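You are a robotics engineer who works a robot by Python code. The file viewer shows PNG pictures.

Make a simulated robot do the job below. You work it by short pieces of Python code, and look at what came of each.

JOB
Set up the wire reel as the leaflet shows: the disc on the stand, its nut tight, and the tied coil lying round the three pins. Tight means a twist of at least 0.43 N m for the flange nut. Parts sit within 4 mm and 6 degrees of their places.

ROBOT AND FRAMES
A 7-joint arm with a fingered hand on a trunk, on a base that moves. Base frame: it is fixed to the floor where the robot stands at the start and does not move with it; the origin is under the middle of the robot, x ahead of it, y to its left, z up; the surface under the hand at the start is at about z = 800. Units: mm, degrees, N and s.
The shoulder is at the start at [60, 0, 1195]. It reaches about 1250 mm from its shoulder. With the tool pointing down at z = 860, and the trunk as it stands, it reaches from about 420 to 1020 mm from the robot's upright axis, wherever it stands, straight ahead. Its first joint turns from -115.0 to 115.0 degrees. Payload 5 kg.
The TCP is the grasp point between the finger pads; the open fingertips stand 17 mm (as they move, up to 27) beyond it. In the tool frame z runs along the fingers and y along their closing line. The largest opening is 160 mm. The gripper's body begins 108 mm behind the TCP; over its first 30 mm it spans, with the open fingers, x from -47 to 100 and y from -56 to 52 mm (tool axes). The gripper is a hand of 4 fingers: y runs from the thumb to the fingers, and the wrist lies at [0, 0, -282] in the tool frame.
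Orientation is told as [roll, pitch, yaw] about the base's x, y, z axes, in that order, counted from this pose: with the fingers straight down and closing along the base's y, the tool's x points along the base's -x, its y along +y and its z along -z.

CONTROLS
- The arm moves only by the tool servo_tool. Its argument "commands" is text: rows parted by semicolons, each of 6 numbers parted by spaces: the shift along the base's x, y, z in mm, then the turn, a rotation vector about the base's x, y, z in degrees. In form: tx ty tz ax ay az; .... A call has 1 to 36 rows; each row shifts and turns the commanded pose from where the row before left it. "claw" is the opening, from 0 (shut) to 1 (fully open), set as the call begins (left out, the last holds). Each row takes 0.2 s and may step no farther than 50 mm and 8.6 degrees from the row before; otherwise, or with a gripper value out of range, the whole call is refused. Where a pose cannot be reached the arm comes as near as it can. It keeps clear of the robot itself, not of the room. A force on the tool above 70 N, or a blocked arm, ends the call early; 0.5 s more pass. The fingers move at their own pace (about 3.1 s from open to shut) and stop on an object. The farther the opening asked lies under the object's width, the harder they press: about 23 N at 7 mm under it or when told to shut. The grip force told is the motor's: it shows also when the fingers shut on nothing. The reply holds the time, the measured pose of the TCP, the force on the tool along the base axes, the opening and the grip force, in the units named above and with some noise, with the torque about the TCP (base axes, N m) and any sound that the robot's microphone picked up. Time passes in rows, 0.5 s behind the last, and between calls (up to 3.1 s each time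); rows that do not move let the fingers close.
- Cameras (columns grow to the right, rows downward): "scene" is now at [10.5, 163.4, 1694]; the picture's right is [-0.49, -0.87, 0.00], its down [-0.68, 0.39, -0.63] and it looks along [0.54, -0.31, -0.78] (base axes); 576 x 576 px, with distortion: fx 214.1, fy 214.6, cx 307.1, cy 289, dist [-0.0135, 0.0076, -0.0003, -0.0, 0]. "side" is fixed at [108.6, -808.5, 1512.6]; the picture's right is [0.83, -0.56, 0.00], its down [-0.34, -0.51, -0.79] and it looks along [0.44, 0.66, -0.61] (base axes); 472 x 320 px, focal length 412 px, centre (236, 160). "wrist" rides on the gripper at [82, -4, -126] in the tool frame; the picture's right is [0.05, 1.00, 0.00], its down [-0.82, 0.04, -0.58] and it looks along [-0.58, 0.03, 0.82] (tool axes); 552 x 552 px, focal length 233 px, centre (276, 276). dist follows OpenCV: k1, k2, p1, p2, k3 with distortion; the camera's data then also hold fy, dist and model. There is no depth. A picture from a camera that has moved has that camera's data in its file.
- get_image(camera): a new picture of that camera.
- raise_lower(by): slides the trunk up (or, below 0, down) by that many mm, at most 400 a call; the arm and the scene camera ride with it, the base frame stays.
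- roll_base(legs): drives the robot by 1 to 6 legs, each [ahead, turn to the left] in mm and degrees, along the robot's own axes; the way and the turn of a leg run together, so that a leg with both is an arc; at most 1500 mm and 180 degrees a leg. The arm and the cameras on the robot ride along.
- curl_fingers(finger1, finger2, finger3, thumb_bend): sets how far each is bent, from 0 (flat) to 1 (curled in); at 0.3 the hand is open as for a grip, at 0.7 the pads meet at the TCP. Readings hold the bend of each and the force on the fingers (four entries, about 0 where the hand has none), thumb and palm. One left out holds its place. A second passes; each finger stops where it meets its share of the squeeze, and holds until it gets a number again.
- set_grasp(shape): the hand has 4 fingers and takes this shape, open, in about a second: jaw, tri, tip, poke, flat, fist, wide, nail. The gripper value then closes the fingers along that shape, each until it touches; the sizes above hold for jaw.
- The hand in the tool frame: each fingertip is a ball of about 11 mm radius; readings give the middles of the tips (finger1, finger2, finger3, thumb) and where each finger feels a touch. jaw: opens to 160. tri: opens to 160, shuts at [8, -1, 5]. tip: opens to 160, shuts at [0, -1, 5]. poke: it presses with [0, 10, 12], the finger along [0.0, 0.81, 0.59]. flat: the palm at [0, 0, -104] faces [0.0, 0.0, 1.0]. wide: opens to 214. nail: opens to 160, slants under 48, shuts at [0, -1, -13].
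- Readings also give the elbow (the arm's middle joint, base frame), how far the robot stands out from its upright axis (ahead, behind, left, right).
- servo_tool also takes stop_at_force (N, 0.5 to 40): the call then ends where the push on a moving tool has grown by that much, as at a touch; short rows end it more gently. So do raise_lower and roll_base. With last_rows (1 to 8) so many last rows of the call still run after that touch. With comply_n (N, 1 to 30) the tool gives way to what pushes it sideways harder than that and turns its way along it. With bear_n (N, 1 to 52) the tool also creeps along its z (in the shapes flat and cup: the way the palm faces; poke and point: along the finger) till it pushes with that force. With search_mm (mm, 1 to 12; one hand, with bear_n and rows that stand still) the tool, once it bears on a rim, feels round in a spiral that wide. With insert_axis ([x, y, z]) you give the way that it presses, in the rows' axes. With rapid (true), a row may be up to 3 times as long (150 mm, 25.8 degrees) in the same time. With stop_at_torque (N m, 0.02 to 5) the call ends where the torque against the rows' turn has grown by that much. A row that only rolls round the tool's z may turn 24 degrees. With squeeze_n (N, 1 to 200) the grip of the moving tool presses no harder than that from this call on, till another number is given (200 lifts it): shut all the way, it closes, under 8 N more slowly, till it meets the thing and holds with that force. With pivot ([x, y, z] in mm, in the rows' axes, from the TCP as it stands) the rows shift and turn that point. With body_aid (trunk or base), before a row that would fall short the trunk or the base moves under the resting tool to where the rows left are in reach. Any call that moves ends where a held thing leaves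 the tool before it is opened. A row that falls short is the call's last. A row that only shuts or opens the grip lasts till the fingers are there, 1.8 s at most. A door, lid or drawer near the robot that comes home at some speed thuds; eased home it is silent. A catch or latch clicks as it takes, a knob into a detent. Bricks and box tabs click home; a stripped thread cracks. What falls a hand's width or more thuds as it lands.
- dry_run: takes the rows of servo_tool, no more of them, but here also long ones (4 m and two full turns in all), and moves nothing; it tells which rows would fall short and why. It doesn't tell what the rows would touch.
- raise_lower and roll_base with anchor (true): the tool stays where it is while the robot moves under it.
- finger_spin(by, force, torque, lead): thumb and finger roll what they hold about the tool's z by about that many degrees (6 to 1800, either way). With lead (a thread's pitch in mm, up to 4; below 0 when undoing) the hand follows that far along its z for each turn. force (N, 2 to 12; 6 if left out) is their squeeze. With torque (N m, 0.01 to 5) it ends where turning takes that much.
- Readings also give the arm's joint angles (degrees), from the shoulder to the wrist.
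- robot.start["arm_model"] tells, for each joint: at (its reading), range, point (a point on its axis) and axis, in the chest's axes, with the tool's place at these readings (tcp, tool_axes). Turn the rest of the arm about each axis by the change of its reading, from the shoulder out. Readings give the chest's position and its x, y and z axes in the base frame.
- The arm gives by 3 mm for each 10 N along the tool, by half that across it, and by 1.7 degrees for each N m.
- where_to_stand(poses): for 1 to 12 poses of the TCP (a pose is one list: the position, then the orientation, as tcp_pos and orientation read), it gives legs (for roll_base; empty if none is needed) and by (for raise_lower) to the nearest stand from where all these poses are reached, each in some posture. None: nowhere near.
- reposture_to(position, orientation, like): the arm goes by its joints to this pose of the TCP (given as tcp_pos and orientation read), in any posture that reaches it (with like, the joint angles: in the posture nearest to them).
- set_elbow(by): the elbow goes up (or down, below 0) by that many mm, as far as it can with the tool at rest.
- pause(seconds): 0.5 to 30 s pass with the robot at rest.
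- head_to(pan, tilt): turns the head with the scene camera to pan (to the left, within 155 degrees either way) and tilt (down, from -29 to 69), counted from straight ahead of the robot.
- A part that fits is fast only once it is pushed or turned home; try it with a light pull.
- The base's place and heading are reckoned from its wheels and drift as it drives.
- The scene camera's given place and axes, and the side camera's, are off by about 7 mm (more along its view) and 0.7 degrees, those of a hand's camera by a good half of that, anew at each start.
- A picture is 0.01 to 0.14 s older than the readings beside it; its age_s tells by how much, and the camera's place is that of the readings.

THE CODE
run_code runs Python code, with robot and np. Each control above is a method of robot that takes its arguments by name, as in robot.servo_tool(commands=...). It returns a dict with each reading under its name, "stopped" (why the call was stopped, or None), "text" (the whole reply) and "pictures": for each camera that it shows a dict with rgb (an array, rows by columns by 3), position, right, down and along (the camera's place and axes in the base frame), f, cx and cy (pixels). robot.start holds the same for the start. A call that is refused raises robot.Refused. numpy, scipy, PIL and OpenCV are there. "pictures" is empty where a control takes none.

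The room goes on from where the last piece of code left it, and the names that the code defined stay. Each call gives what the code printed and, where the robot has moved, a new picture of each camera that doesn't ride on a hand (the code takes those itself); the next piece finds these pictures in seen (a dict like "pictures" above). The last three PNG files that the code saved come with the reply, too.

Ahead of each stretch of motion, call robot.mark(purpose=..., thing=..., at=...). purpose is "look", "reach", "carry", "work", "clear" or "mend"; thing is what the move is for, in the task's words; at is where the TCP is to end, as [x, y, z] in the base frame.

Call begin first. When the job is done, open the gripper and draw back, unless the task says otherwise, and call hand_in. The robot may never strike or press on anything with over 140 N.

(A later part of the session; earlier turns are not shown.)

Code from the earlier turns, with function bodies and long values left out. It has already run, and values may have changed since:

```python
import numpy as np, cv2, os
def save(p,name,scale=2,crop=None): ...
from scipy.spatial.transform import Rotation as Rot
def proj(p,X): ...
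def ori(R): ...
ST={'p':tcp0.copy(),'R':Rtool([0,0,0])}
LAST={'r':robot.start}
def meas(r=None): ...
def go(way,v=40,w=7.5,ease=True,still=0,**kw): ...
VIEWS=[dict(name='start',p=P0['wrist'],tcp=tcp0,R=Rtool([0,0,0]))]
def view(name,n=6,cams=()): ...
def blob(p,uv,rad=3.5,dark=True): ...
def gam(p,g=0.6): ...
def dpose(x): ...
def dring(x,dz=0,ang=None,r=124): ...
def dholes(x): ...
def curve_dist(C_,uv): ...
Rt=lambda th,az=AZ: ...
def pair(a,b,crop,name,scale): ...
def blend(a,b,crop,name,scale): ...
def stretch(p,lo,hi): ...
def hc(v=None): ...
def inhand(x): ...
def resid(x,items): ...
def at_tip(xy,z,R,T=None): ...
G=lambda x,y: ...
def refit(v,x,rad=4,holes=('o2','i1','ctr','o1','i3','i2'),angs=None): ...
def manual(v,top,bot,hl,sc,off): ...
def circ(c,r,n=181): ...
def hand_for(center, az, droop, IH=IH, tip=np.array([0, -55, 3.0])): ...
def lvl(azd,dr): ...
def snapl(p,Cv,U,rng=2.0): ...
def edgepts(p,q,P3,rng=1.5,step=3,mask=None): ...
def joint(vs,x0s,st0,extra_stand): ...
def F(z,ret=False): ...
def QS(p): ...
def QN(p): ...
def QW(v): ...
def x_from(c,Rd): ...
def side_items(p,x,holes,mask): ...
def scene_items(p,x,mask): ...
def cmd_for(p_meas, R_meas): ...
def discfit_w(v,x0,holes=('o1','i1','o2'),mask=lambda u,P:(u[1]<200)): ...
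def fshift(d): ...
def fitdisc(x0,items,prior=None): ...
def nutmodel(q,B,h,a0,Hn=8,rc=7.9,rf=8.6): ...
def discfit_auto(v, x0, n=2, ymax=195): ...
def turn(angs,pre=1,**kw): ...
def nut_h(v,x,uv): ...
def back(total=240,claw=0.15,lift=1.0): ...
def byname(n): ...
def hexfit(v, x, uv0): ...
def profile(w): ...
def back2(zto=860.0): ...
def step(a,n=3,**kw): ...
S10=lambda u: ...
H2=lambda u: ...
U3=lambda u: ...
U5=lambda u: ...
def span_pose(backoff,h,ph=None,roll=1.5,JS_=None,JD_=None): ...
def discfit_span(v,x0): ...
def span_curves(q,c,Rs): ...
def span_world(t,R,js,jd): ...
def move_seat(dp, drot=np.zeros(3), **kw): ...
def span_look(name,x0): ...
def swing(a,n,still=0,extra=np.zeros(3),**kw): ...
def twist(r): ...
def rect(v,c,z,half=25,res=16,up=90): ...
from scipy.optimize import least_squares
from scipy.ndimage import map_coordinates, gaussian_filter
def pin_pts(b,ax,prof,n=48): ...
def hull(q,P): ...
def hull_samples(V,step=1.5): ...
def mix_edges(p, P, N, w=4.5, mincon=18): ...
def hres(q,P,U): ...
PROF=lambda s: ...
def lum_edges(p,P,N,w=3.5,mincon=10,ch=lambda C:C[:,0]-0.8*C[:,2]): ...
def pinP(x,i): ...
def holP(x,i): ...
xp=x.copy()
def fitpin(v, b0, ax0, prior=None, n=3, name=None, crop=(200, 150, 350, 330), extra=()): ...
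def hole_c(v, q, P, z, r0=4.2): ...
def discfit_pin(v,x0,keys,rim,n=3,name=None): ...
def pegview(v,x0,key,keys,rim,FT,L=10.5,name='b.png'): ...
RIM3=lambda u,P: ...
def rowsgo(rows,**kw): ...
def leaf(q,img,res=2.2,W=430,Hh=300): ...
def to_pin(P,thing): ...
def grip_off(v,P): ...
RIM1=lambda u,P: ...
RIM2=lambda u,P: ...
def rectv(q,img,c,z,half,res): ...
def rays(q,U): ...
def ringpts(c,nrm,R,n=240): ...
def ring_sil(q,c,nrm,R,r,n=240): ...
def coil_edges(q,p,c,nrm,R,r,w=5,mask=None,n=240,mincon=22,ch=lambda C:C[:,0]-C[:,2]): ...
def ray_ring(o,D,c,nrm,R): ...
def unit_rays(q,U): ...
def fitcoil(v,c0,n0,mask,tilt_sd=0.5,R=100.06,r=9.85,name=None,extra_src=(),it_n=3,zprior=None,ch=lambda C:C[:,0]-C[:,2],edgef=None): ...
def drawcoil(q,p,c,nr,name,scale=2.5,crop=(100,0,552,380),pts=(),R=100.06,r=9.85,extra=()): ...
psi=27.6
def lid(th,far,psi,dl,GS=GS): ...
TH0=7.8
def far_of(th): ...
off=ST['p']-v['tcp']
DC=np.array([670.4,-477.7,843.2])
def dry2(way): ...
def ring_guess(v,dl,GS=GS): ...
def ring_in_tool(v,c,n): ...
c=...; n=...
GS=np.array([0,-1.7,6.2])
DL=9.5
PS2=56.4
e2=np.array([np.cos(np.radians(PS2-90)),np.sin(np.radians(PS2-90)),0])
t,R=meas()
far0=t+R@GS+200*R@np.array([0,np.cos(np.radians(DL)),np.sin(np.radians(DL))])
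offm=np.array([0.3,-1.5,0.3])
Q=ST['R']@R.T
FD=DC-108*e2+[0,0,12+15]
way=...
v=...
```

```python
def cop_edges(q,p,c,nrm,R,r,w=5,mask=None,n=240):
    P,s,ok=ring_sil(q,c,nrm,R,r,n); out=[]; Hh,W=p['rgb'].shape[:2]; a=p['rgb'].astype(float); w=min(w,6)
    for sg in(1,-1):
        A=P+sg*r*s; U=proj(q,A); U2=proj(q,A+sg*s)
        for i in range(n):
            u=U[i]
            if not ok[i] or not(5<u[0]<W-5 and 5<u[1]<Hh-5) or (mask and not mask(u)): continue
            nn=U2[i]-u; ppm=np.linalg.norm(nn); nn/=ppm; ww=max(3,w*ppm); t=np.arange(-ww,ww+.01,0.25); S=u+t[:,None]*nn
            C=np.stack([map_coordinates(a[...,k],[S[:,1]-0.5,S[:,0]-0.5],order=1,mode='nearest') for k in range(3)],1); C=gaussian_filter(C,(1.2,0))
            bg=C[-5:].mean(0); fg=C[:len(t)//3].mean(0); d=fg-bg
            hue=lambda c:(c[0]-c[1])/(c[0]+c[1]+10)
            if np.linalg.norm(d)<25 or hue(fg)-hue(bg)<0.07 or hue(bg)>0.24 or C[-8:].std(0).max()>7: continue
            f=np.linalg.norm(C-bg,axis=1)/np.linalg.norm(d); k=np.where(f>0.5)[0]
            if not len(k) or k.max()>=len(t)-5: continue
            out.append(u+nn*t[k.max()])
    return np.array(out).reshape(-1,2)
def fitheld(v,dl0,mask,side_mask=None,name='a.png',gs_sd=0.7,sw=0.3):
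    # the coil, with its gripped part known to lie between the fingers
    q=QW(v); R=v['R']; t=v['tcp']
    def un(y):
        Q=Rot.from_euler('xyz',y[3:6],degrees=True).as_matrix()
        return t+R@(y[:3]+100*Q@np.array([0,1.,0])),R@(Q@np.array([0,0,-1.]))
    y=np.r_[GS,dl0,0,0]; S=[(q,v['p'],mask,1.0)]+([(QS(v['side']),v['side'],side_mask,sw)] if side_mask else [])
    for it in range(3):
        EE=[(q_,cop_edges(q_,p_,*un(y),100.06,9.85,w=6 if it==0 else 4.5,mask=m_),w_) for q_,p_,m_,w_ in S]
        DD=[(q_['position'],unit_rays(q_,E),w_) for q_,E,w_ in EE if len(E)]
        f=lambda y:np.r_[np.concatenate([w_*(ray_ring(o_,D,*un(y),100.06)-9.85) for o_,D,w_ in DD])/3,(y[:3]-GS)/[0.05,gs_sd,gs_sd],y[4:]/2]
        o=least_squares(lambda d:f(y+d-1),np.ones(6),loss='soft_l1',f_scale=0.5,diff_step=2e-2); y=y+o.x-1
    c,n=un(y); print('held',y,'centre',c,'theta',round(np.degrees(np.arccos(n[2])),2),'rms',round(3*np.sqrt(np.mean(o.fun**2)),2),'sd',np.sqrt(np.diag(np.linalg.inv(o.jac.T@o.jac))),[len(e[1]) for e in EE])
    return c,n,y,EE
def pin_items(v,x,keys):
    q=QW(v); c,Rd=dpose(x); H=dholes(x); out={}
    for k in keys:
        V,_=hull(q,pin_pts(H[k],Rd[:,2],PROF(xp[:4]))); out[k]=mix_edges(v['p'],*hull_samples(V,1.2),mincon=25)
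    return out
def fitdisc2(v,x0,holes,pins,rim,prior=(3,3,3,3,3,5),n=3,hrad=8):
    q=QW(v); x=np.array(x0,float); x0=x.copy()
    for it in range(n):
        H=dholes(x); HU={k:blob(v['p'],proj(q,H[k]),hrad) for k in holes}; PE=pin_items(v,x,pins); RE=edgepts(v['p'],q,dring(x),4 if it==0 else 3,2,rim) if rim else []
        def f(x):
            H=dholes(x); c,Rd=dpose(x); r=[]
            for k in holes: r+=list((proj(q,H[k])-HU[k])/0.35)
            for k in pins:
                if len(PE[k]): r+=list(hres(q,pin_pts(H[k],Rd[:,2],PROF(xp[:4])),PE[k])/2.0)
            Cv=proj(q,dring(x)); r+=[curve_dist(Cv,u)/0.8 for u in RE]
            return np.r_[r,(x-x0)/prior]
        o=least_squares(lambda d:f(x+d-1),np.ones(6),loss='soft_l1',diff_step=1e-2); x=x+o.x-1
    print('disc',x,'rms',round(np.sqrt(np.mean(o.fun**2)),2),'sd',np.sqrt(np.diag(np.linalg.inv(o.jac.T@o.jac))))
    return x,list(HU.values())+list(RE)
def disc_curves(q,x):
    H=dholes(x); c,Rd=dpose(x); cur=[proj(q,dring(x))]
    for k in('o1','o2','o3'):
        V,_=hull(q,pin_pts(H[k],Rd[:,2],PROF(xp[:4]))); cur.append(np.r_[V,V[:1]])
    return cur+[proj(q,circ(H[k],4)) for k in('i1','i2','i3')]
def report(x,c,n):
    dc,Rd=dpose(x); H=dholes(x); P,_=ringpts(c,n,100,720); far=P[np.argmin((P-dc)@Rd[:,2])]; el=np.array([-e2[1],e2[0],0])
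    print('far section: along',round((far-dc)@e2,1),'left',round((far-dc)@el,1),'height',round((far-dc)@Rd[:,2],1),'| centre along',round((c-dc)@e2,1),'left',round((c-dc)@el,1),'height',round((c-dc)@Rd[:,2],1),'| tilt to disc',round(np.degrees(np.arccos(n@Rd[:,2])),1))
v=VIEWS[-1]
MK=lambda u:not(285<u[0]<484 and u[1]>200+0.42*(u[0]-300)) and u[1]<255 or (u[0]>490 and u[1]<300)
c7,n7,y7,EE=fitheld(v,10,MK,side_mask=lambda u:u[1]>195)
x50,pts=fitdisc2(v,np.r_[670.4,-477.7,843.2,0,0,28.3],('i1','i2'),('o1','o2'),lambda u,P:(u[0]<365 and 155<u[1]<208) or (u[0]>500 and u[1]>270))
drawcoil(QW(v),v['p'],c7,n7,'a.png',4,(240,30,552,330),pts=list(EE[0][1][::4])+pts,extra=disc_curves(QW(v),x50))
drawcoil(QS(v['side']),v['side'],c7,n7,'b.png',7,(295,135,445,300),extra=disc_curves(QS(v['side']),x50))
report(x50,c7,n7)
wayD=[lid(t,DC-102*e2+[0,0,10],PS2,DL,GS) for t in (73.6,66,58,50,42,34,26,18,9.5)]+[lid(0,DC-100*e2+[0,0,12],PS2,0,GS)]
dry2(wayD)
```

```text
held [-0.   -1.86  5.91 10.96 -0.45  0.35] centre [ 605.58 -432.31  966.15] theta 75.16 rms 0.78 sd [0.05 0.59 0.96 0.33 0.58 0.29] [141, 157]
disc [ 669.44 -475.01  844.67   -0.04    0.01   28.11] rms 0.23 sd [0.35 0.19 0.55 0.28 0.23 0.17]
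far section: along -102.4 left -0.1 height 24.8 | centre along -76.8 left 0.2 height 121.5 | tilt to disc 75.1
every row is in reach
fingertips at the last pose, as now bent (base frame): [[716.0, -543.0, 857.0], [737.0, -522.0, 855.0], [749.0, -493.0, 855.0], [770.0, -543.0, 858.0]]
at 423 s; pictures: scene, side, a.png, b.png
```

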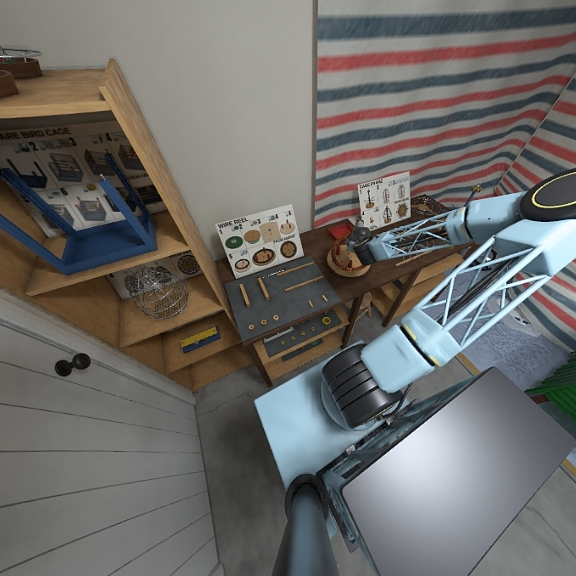

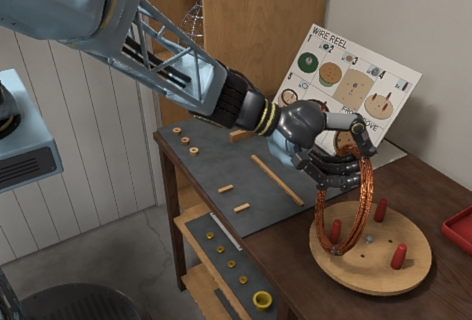

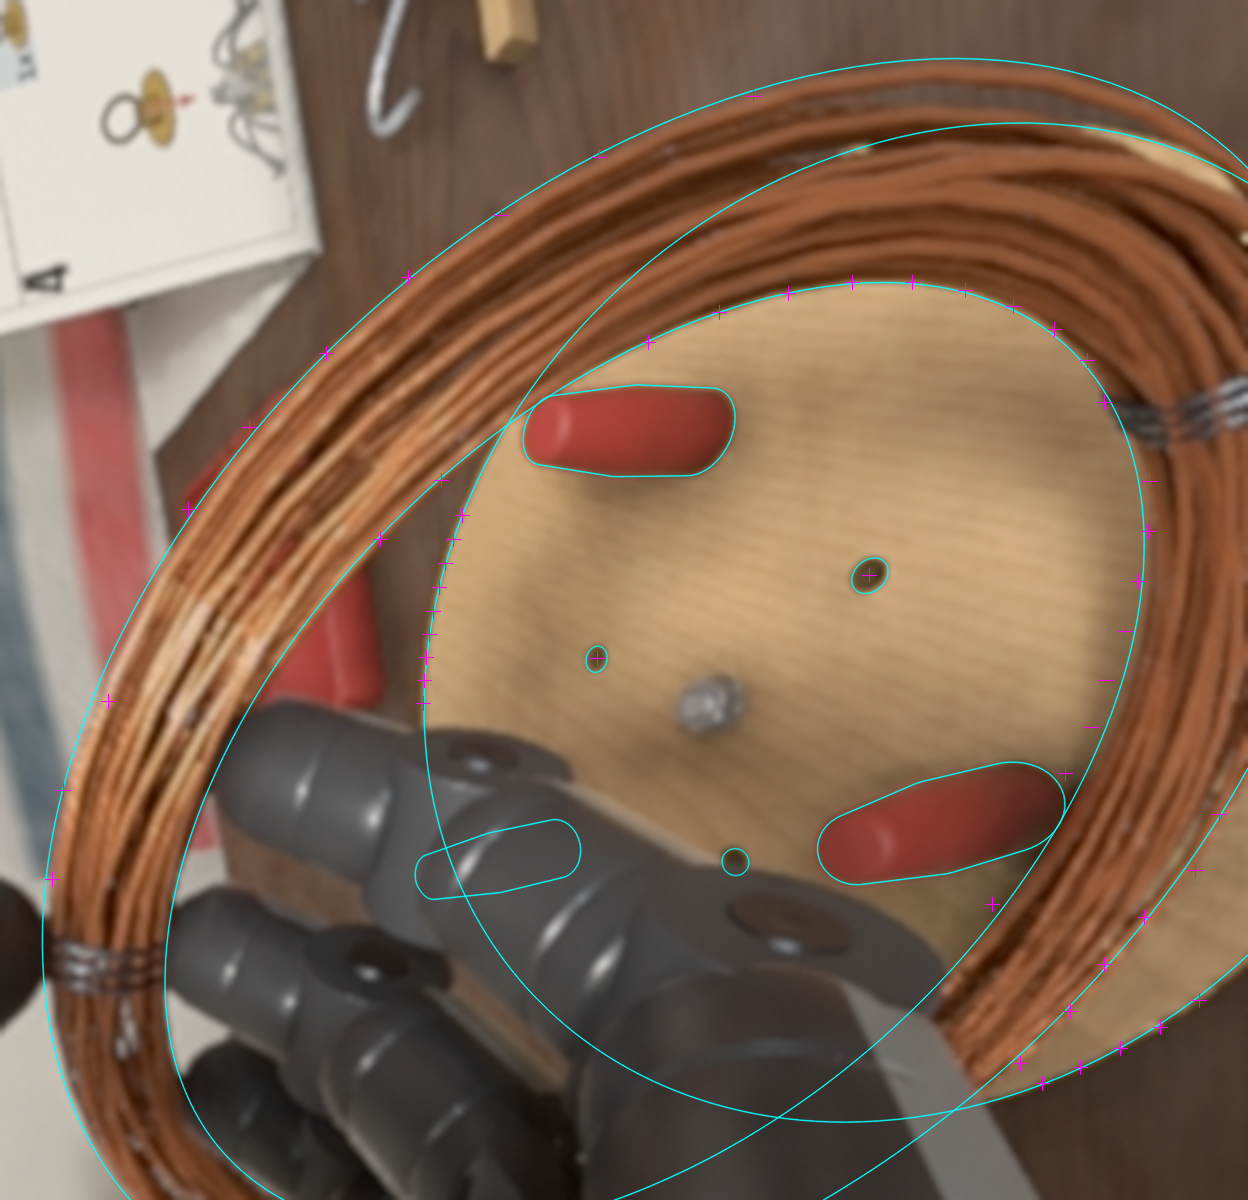

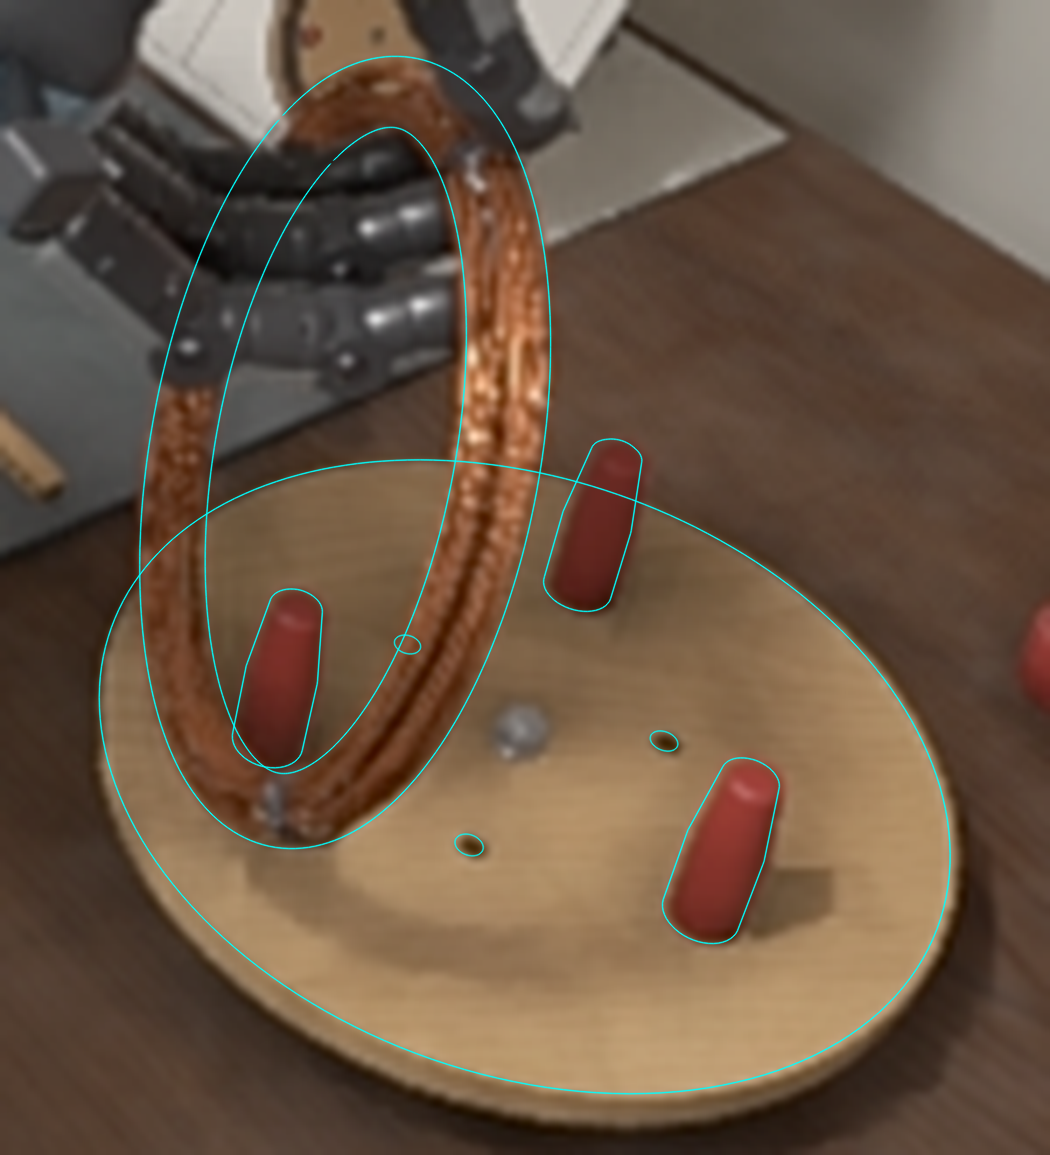

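```python
GS=np.array([0,-1.8,6.0]); DL=11.0; t,R=meas(); off=ST['p']-t; Q=ST['R']@R.T
dc=x50[:3].copy(); PS2=56.3; e2=np.array([np.cos(np.radians(PS2-90)),np.sin(np.radians(PS2-90)),0]); el=np.array([-e2[1],e2[0],0])
p_,R_=lid(75.1,dc-102.4*e2+[0,0,24.8],PS2,DL,GS); corr0=t-p_; print(corr0)
way=[(p+off+corr0*0.5,Q@R_) for p,R_ in [lid(th,dc+al*e2+[0,0,h],PS2,DL,GS) for th,al,h in ((72,-104.5,15.5),(68,-105,10.8),(60,-104,9.3),(52,-103,8.3),(44,-102,8),(37,-101,7.9),(30,-100.3,7.9))]]
if dry2(way):
    robot.mark(purpose='carry',thing='coil',at=[754,-533,860])
    r=go(way,v=9,w=2.6,still=2); print(r['elbow'])
    v=view('k8',10,('side',)); save(gam(v['p'],0.8),'b.png',2); save(v['side'],'c.png',4,(230,80,472,320)); print(ST['p']-v['tcp'])
```

```text
[-0.68 -0.7  -0.05]
every row is in reach
fingertips at the last pose, as now bent (base frame): [[694.0, -530.0, 946.0], [716.0, -508.0, 946.0], [727.0, -480.0, 944.0], [745.0, -528.0, 962.0]]
stopped: None | time_s: 428.5 | tcp_pos: [728.2, -517.1, 957.9] | orientation: [-18.9, 0.5, 56.6] | ft_force: [0.0, 0.1, -2.7] | ft_torque: [-0.05, 0.02, 0.0] | finger_gap: 22.4 | grasp_force: 22.9 | bend: [0.65, 0.68, 0.66, 0.64] | finger forces: [5.4, 6.1, 6.3, 0.1, 16.6, 0.0] | fingertips: [[29.5, 20.8, 4.8], [0.3, 14.6, 4.5], [-29.6, 19.8, 5.2], [-0.2, -22.8, 4.6]] | joint angles: [66.3, 55.5, 45.2, 87.5, -58.0, 40.1, -145.4] | chest position: [-0.5, -0.2, 1196.6]
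  extra {'mean force': [0.59, -0.37, -1.92], 'touch': [[33.1, 15.2, 8.1], [0.6, 8.9, 6.6], [-32.4, 13.0, 6.1], [-0.7, -13.9, 6.2]], "joints allow a turn about the tool's z of": [360.0, -30.0]}
[261.4, -379.6, 1455.7]
[-0.18  0.13 -0.42]
at 429 s; pictures: scene, side, b.png, c.png
```

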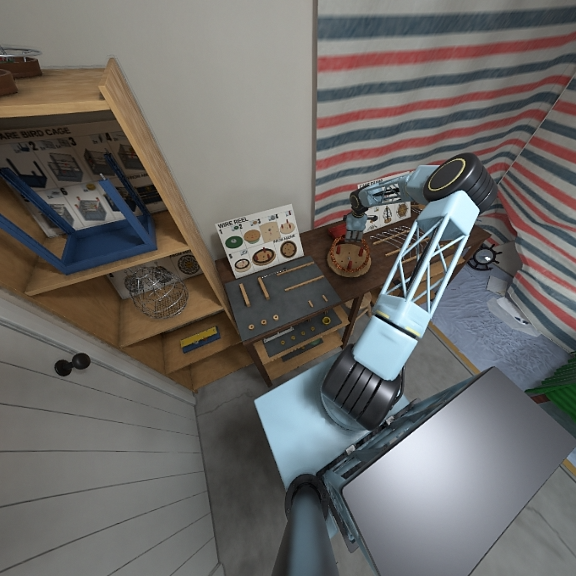

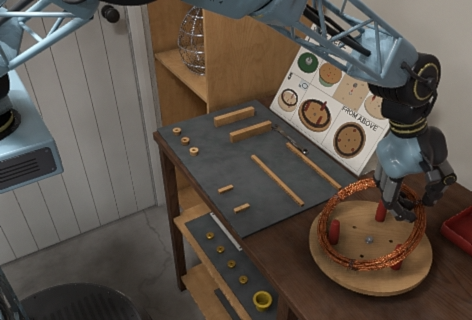

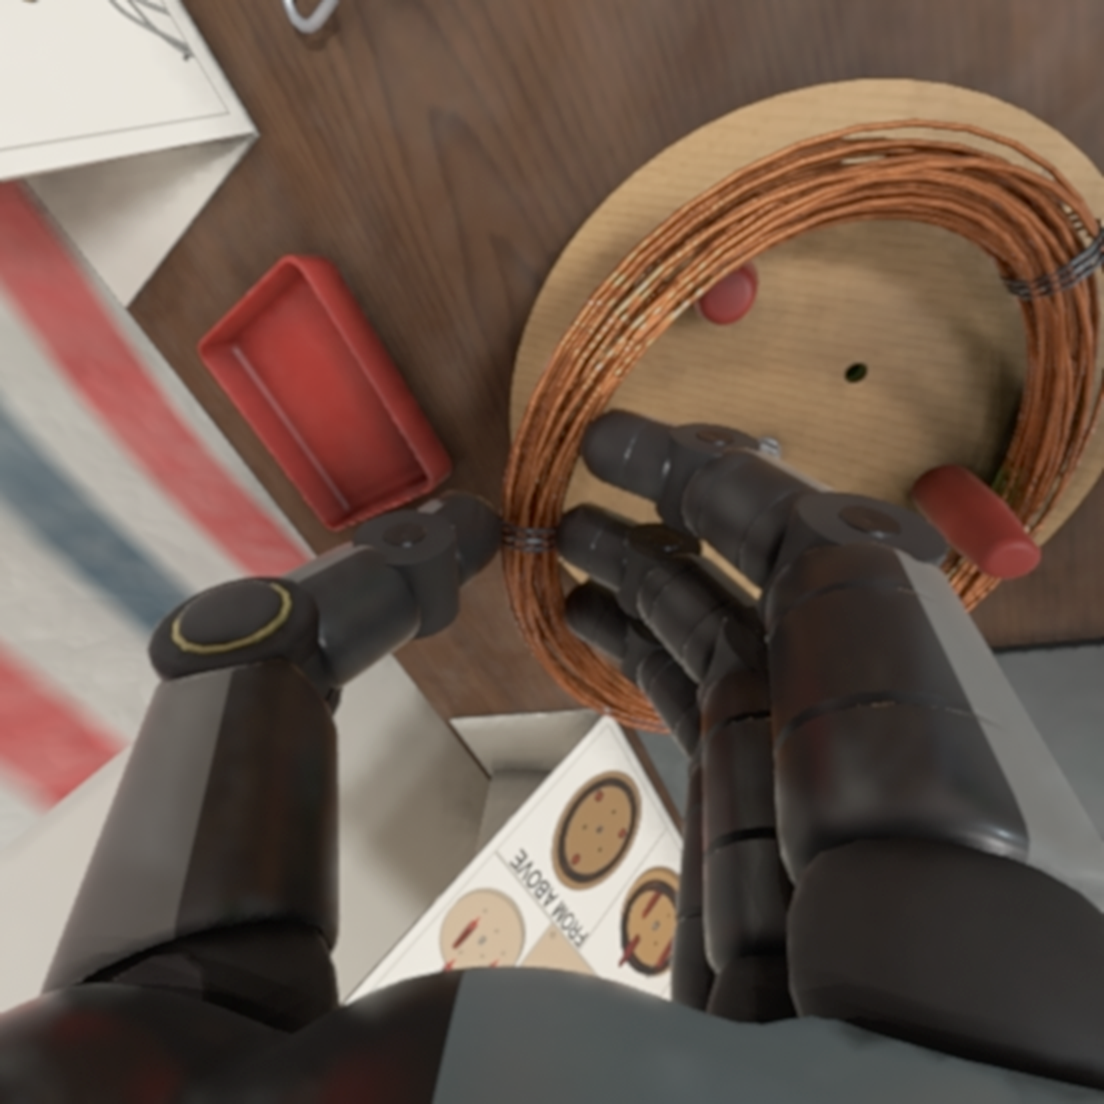

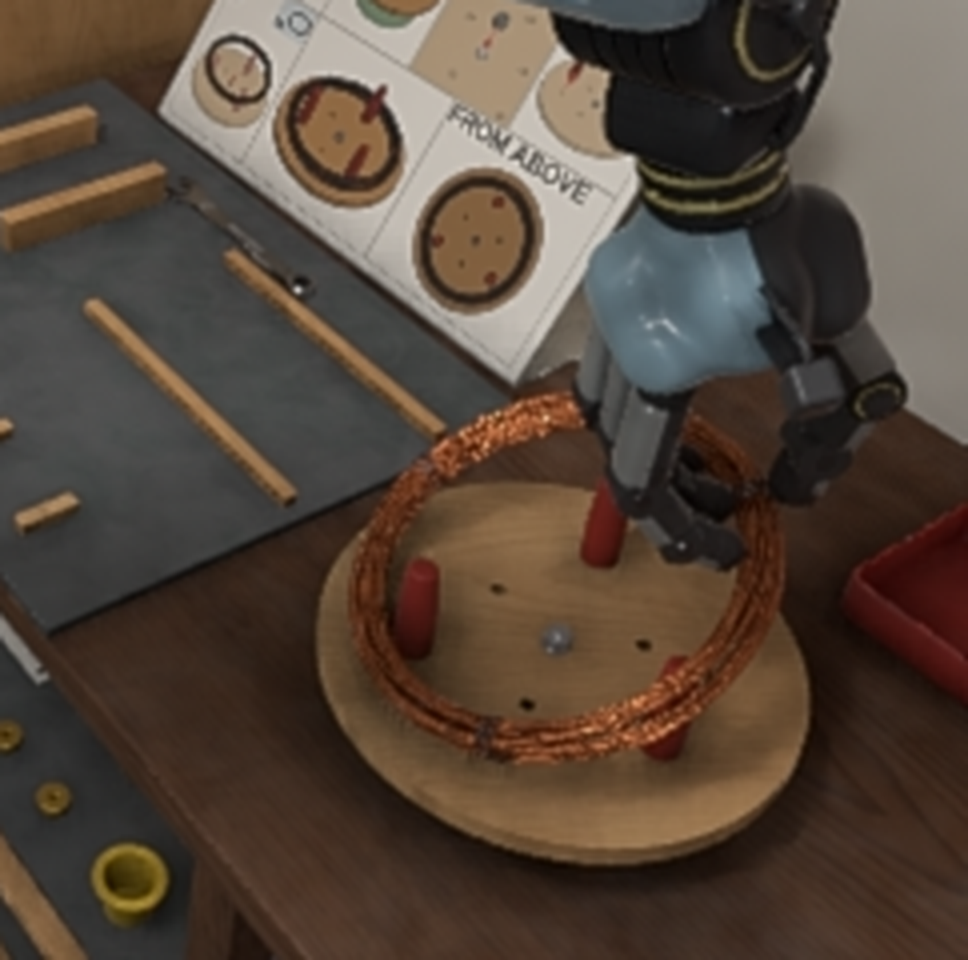

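```python
v=VIEWS[-1]
MK=lambda u:(u[1]<195 and not(340<u[0]<385 and u[1]>125)) or (u[0]>495 and u[1]<235) or (u[0]<270 and u[1]<250) or (250<u[0]<305 and 325<u[1]<370)
GS=np.array([0,-2.8,8.5])
c8,n8,y8,EE=fitheld(v,13,MK,side_mask=lambda u:u[0]<378 or u[1]>225,gs_sd=2,sw=0.3)
x51,pts=fitdisc2(v,np.r_[670,-476.5,844,-1.3,-1.9,28.1],('i1',),('o1','o2'),lambda u,P:(u[1]<190 and u[0]<540) or (u[0]>520 and 240<u[1]<275))
drawcoil(QW(v),v['p'],c8,n8,'a.png',4,(240,30,552,380),pts=list(EE[0][1][::4])+pts,extra=disc_curves(QW(v),x51))
drawcoil(QS(v['side']),v['side'],c8,n8,'b.png',7,(295,160,445,300),extra=disc_curves(QS(v['side']),x51))
report(x51,c8,n8)
```

```text
held [-0.   -2.85  7.63 11.21 -3.47  2.09] centre [ 662.72 -468.82  901.46] theta 30.33 rms 0.94 sd [0.05 0.66 1.46 0.57 0.76 0.37] [134, 162]
disc [ 669.87 -477.81  847.     -0.96   -2.69   26.42] rms 0.29 sd [0.11 0.1  0.34 0.16 0.17 0.11]
far section: along -97.0 left -2.8 height 8.7 | centre along -10.9 left 3.5 height 54.9 | tilt to disc 27.5
at 429 s; pictures: a.png, b.png
```

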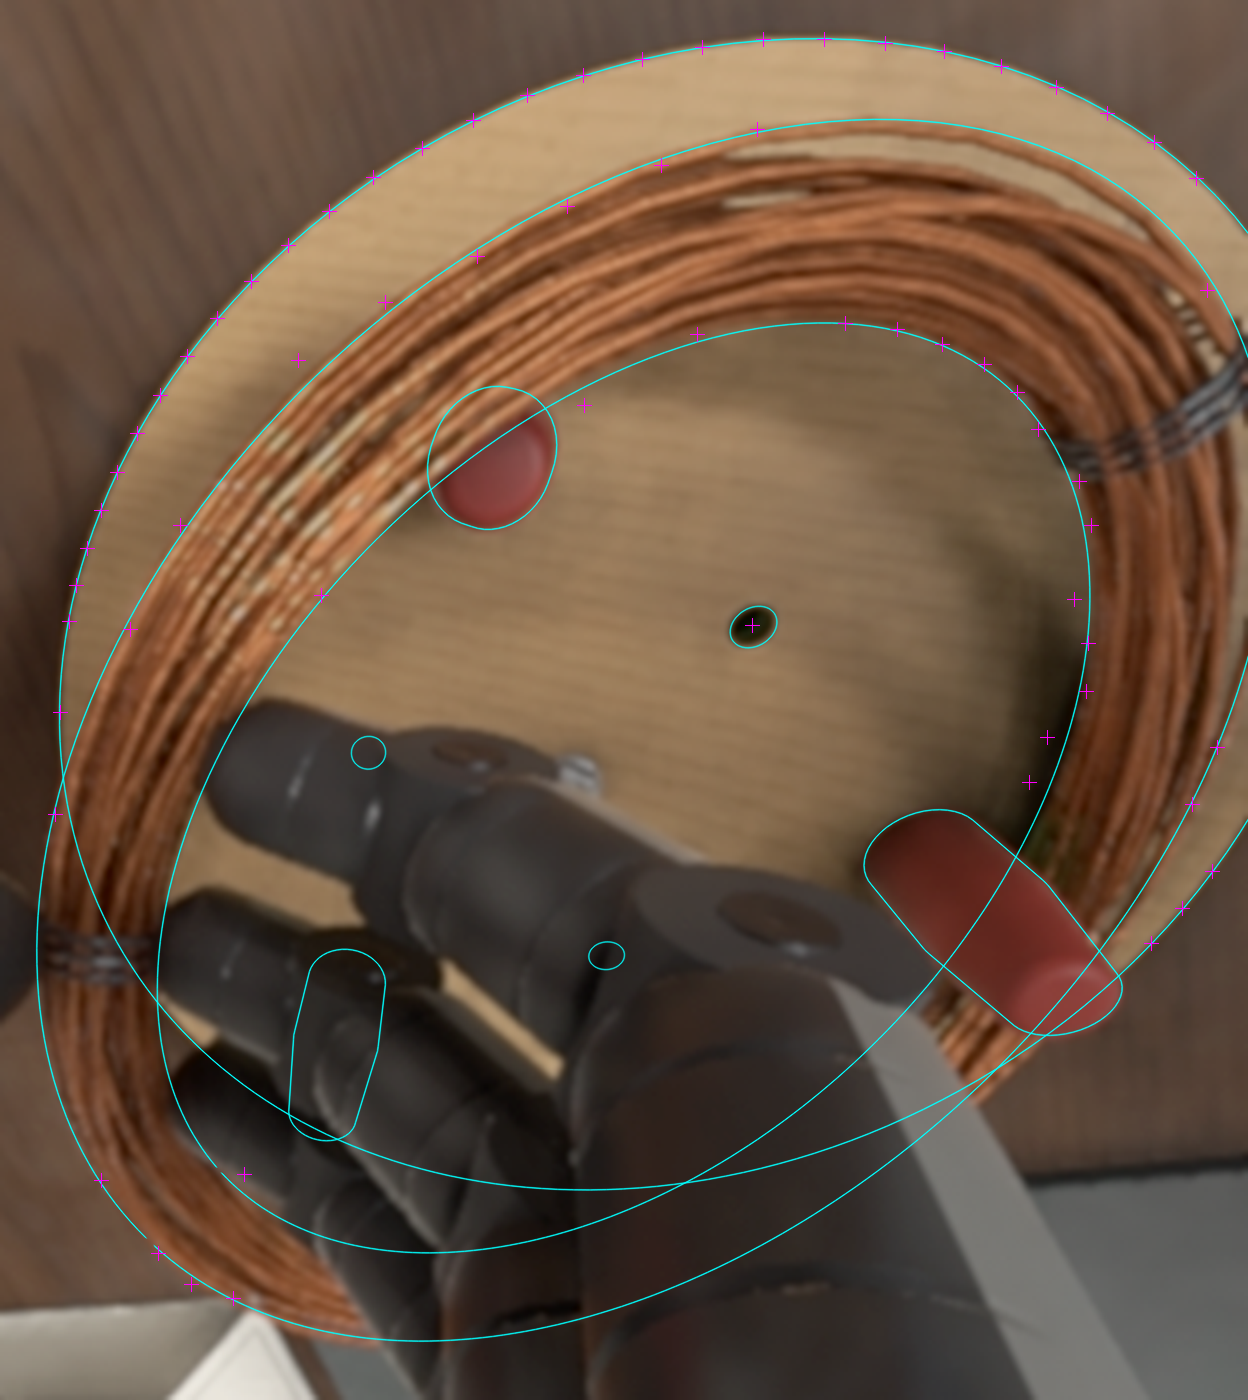

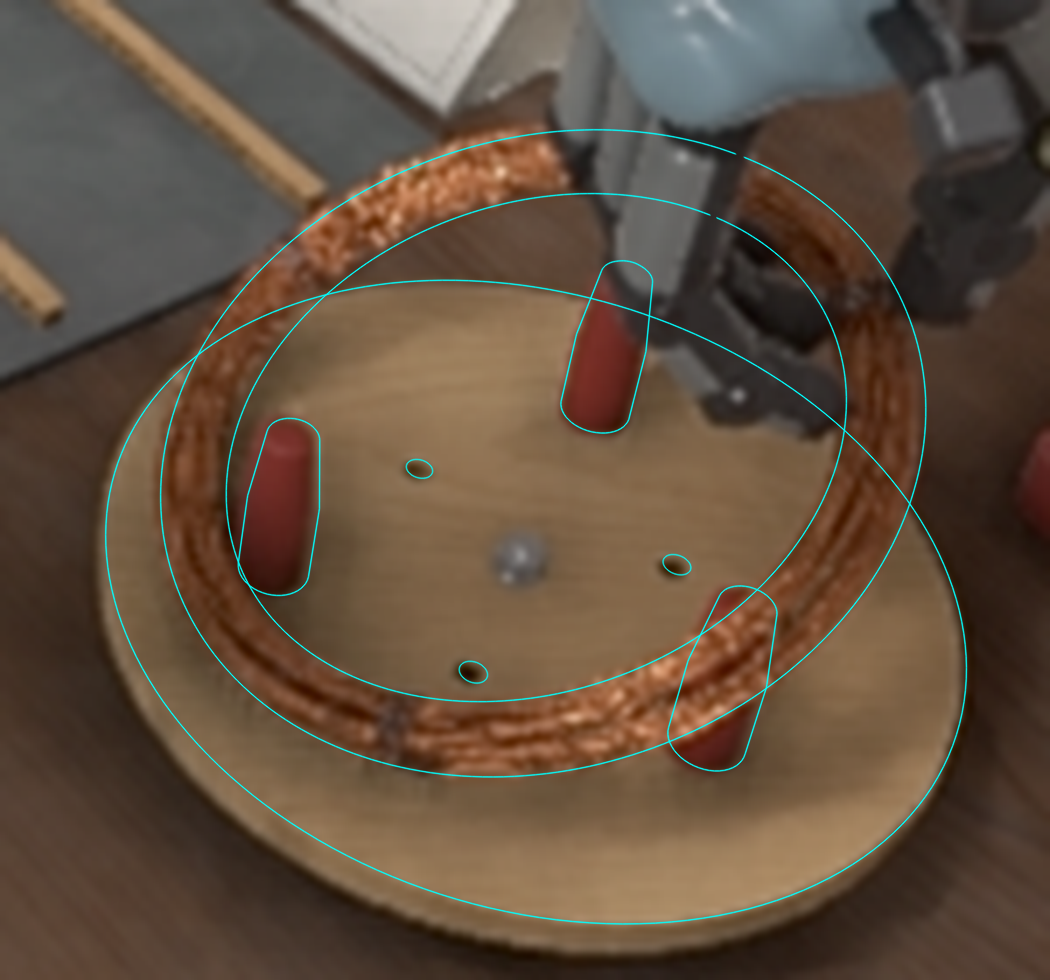

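```python
def cop_edges(q,p,c,nrm,R,r,w=5,mask=None,n=240):
    P,s,ok=ring_sil(q,c,nrm,R,r,n); out=[]; Hh,W=p['rgb'].shape[:2]; a=p['rgb'].astype(float); w=min(w,5)
    for sg in(1,-1):
        A=P+sg*r*s; U=proj(q,A); U2=proj(q,A+sg*s)
        for i in range(n):
            u=U[i]
            if not ok[i] or not(5<u[0]<W-5 and 5<u[1]<Hh-5) or (mask and not mask(u)): continue
            nn=U2[i]-u; ppm=np.linalg.norm(nn); nn/=ppm; ww=max(3,w*ppm); t=np.arange(-ww,ww+.01,0.25); tt=np.array([-nn[1],nn[0]]); C=0
            for k_ in(-1,0,1):
                S=u+t[:,None]*nn+k_*tt; C=C+np.stack([map_coordinates(a[...,k],[S[:,1]-0.5,S[:,0]-0.5],order=1,mode='nearest') for k in range(3)],1)/3
            C=gaussian_filter(C,(1.5,0)); hue=(C[:,0]-C[:,1])/(C[:,0]+C[:,1]+10)
            hb=hue[-4:].mean(); hf=np.percentile(hue[:len(t)//2],70)
            if hf-hb<0.06 or hb>0.2 or hf>0.36: continue
            k=np.where(hue>hb+0.35*(hf-hb))[0].max()
            if k>=len(t)-5: continue
            g=np.linalg.norm(np.gradient(C,axis=0),axis=1)*4; lo=max(1,k-5); hi=min(len(t)-1,k+7); j=lo+np.argmax(g[lo:hi])
            out.append(u+nn*(0.5*(t[j]+t[k]) if g[j]>8 else t[k]))
    return np.array(out).reshape(-1,2)
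for nm,dl,sm,mk in (('k7',11,lambda u:u[1]>195,lambda u:not(285<u[0]<484 and u[1]>200+0.42*(u[0]-300)) and u[1]<255 or (u[0]>490 and u[1]<300)),('k8',12,lambda u:u[0]<378 or u[1]>225,MK)):
    v=byname(nm)[0]; GS=np.array([0,-1.8,6.0]) if nm=='k7' else np.array([0,-2.8,8.0])
    c8,n8,y8,EE=fitheld(v,dl,mk,side_mask=None,gs_sd=1.5)
    c8,n8,y8,EE=fitheld(v,dl,mk,side_mask=sm,gs_sd=1.5,sw=0.25)
x52,pts=fitdisc2(v,np.r_[670,-477.5,845,-1.3,-1.9,27],('i1',),('o2',),lambda u,P:(u[1]<190 and u[0]<540) or (u[0]>520 and 240<u[1]<275),prior=(3,3,1,0.3,0.3,5))
drawcoil(QW(v),v['p'],c8,n8,'a.png',4,(240,30,552,380),pts=list(EE[0][1][::3])+pts,extra=disc_curves(QW(v),x52))
drawcoil(QS(v['side']),v['side'],c8,n8,'b.png',7,(295,160,445,300),pts=EE[1][1][::5],extra=disc_curves(QS(v['side']),x52))
report(x52,c8,n8)
def clearance(x,c,n,rs=12):
    dc,Rd=dpose(x); H=dholes(x); P,_=ringpts(c,n,100,720); out={}
    for k in('o1','o2','o3'):
        L=(P-H[k])@Rd; rho=np.hypot(L[:,0],L[:,1]); h=np.linspace(0,58.5,60); rr=np.interp(h,[0,29,57.5,58.5],[10.5,10.5,7.6,6.5])
        out[k]=round(np.sqrt((np.clip(rho[:,None]-rr,0,None))**2+(L[:,2:3]-h)**2).min()-rs,1)
    return out
print(clearance(x52,c8,n8))
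```

```text
held [-0.   -1.7   5.92 10.63 -0.43  0.4 ] centre [ 605.1  -431.9   966.15] theta 74.83 rms 0.68 sd [0.05 0.76 1.44 0.41 0.7  0.34] [169]
held [-0.   -1.75  5.93 10.64 -0.36  0.43] centre [ 605.15 -431.91  966.18] theta 74.84 rms 0.49 sd [0.05 0.68 1.31 0.39 0.56 0.29] [168, 185]
held [-0.   -2.52  7.59 11.01 -4.44  1.58] centre [ 661.96 -469.    901.7 ] theta 30.24 rms 0.74 sd [0.05 0.75 1.1  0.47 1.01 0.44] [177]
held [-0.   -2.62  7.51 10.99 -4.26  1.7 ] centre [ 662.09 -468.9   901.85] theta 30.2 rms 0.51 sd [0.05 0.56 1.08 0.45 0.61 0.31] [176, 290]
disc [ 670.   -477.67  846.97   -1.25   -2.39   26.78] rms 0.29 sd [0.15 0.16 0.36 0.25 0.23 0.23]
far section: along -97.2 left -7.9 height 9.2 | centre along -11.4 left 2.9 height 55.3 | tilt to disc 27.5
{'o1': np.float64(7.1), 'o2': np.float64(0.9), 'o3': np.float64(19.2)}
at 429 s; pictures: a.png, b.png
```

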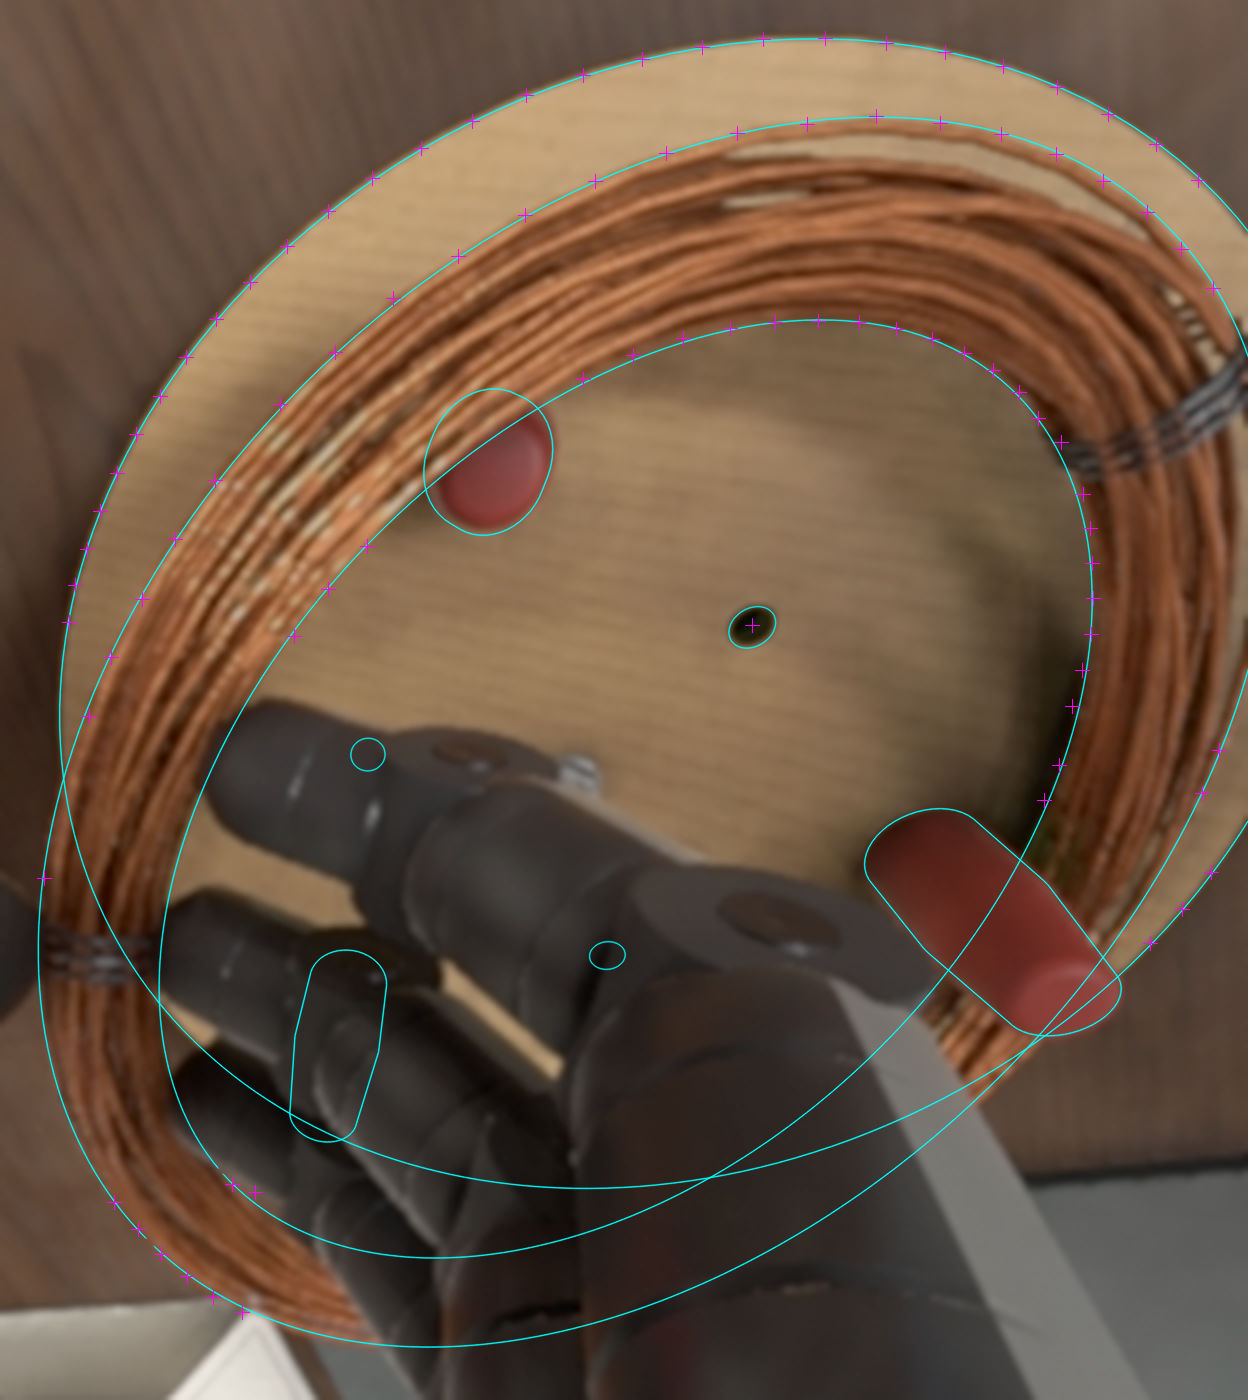

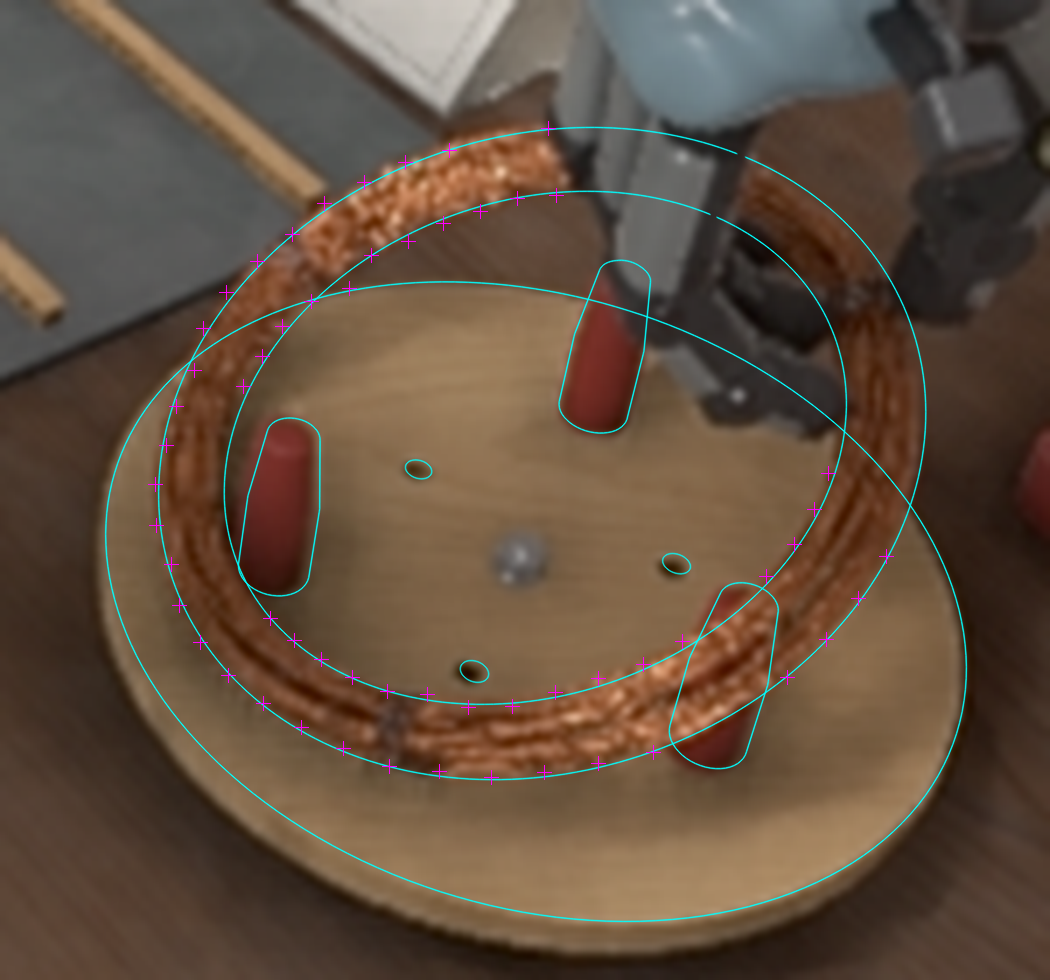

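```python
def held_T(y):
    Qh=Rot.from_euler('xyz',y[3:6],degrees=True).as_matrix(); return y[:3]+100*Qh@np.array([0,1.,0]),Qh   # ring centre and axes in the tool
def ring_target(x,th,along,h,left=0.0,az=None):
    dc,Rd=dpose(x); H=dholes(x); up=Rd[:,2]; e=dc-H['o2']; e-=up*(e@up); e/=np.linalg.norm(e); l=np.cross(up,e); t=np.radians(th)
    d=e*np.cos(t)+up*np.sin(t); n=up*np.cos(t)-e*np.sin(t); far=dc+along*e+h*up+left*l
    return far+100*d,np.stack([np.cross(-d,-n),-d,-n],1)   # axes like the tool's: y towards the far side, z down
def hand_for(c,A,y):
    ct,Qh=held_T(y); R=A@Qh.T; return c-R@ct,R
v=byname('k8')[0]; t,R=meas(); ct,Qh=held_T(y8); A0=R@Qh; c0=t+R@ct
cA,AA=ring_target(x52,27.5,-100,9.2); dc0=c0-cA; dR0=Rot.from_matrix(A0@AA.T); print(dc0,np.degrees(dR0.as_rotvec()))
plan=[]
for th,k,al in ((25.5,0.55,-99.7),(23,0.15,-99.3),(20,0,-99),(16,0,-99),(12,0,-99.3),(8,0,-99.6),(5,0,-99.8)):
    c,A=ring_target(x52,th,al,9.2); c=c+k*dc0; A=Rot.from_rotvec(k*dR0.as_rotvec()).as_matrix()@A
    p,Rh=hand_for(c,A,y8); plan.append((p,Rh)); print(th,np.round(p,1),np.round(ori(Rh),1),clearance(x52,c,-A[:,2]))
off=ST['p']-t; Q=ST['R']@R.T; way=[(p+off,Q@Rh) for p,Rh in plan]; dry2(way)
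pf,Rf=hand_for(*ring_target(np.r_[x52[:2],x52[2]-1,0,0,x52[5]],0,-100,9.2),y8); print(pf,ori(Rf)); dry2(way+[(pf+off,Q@Rf)])
```

```text
[3.63 1.06 0.1 ] [ 3.2  -1.91  1.49]
25.5 [ 730.1 -519.1  952.2] [-17.    2.2  56.1] {'o1': np.float64(6.5), 'o2': np.float64(1.7), 'o3': np.float64(12.8)}
23 [ 732.7 -521.6  944.7] [-14.6   3.6  55.7] {'o1': np.float64(4.8), 'o2': np.float64(2.2), 'o3': np.float64(6.4)}
20 [ 736.3 -524.4  935.5] [-11.6   4.2  55.7] {'o1': np.float64(2.6), 'o2': np.float64(2.2), 'o3': np.float64(2.6)}
16 [ 740.8 -527.4  922.7] [-7.6  4.1 56. ] {'o1': np.float64(2.8), 'o2': np.float64(2.2), 'o3': np.float64(2.8)}
12 [ 744.3 -529.8  909.5] [-3.6  4.  56.3] {'o1': np.float64(3.0), 'o2': np.float64(2.5), 'o3': np.float64(3.0)}
8 [ 747.  -531.6  896.1] [ 0.4  3.9 56.6] {'o1': np.float64(2.7), 'o2': np.float64(2.8), 'o3': np.float64(2.7)}
5 [ 748.6 -532.6  885.8] [ 3.4  3.8 56.8] {'o1': np.float64(3.0), 'o2': np.float64(3.0), 'o3': np.float64(3.0)}
every row is in reach
fingertips at the last pose, as now bent (base frame): [[713.0, -545.0, 884.0], [735.0, -523.0, 881.0], [747.0, -496.0, 880.0], [767.0, -544.0, 880.0]]
[ 751.14 -534.15  863.03] [11.14  3.85 57.37]
every row is in reach
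fingertips at the last pose, as now bent (base frame): [[716.0, -547.0, 864.0], [737.0, -525.0, 861.0], [749.0, -497.0, 860.0], [768.0, -545.0, 854.0]]
at 429 s; pictures: scene, side
```

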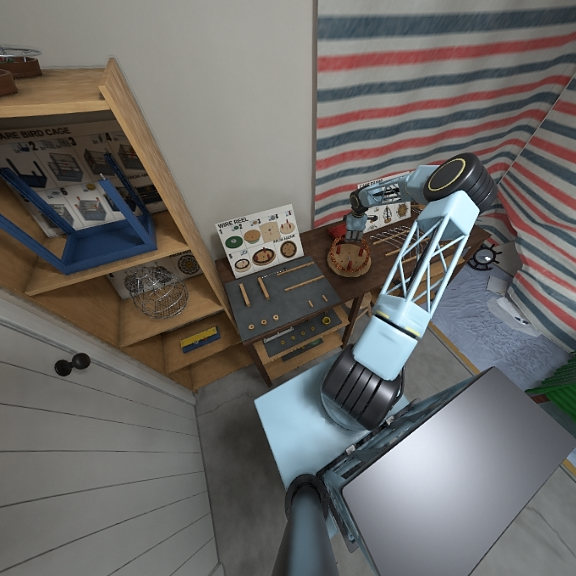

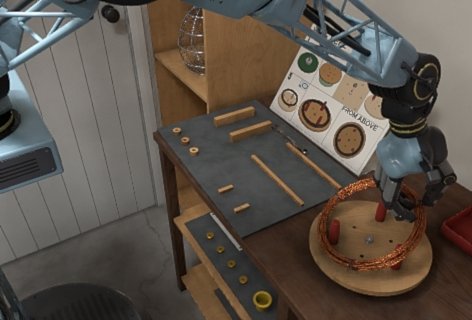

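```python
r=go(way,v=5,w=1.6,still=2,stop_at_force=6); print(r['elbow'])
v=view('k9',10,('side',)); save(gam(v['p'],0.8),'b.png',2); save(v['side'],'c.png',6,(290,150,460,310)); print(ST['p']-v['tcp'])
```

```text
stopped: None | time_s: 432.7 | tcp_pos: [748.9, -532.7, 885.4] | orientation: [3.3, 3.6, 56.5] | ft_force: [0.6, 0.6, -2.6] | ft_torque: [-0.02, 0.12, 0.02] | finger_gap: 21.6 | grasp_force: 23.1 | bend: [0.65, 0.68, 0.65, 0.65] | finger forces: [5.7, 6.0, 5.5, 0.0, 14.7, 0.0] | fingertips: [[29.5, 20.8, 4.8], [0.1, 14.8, 6.0], [-30.0, 20.8, 6.3], [-0.2, -22.8, 4.6]] | joint angles: [54.9, 71.8, 43.8, 56.8, -48.5, 70.6, -161.1] | chest position: [-0.4, -0.2, 1196.6]
  extra {'mean force': [-0.56, 0.44, -2.0], 'touch': [[33.6, 15.5, 8.5], [-0.7, 8.7, 6.5], [-33.3, 12.4, 7.1], [-0.1, -13.8, 6.5]], "joints allow a turn about the tool's z of": [360.0, -10.0]}
[363.5, -378.4, 1322.3]
[-0.49  0.19  0.03]
at 433 s; pictures: scene, side, b.png, c.png
```

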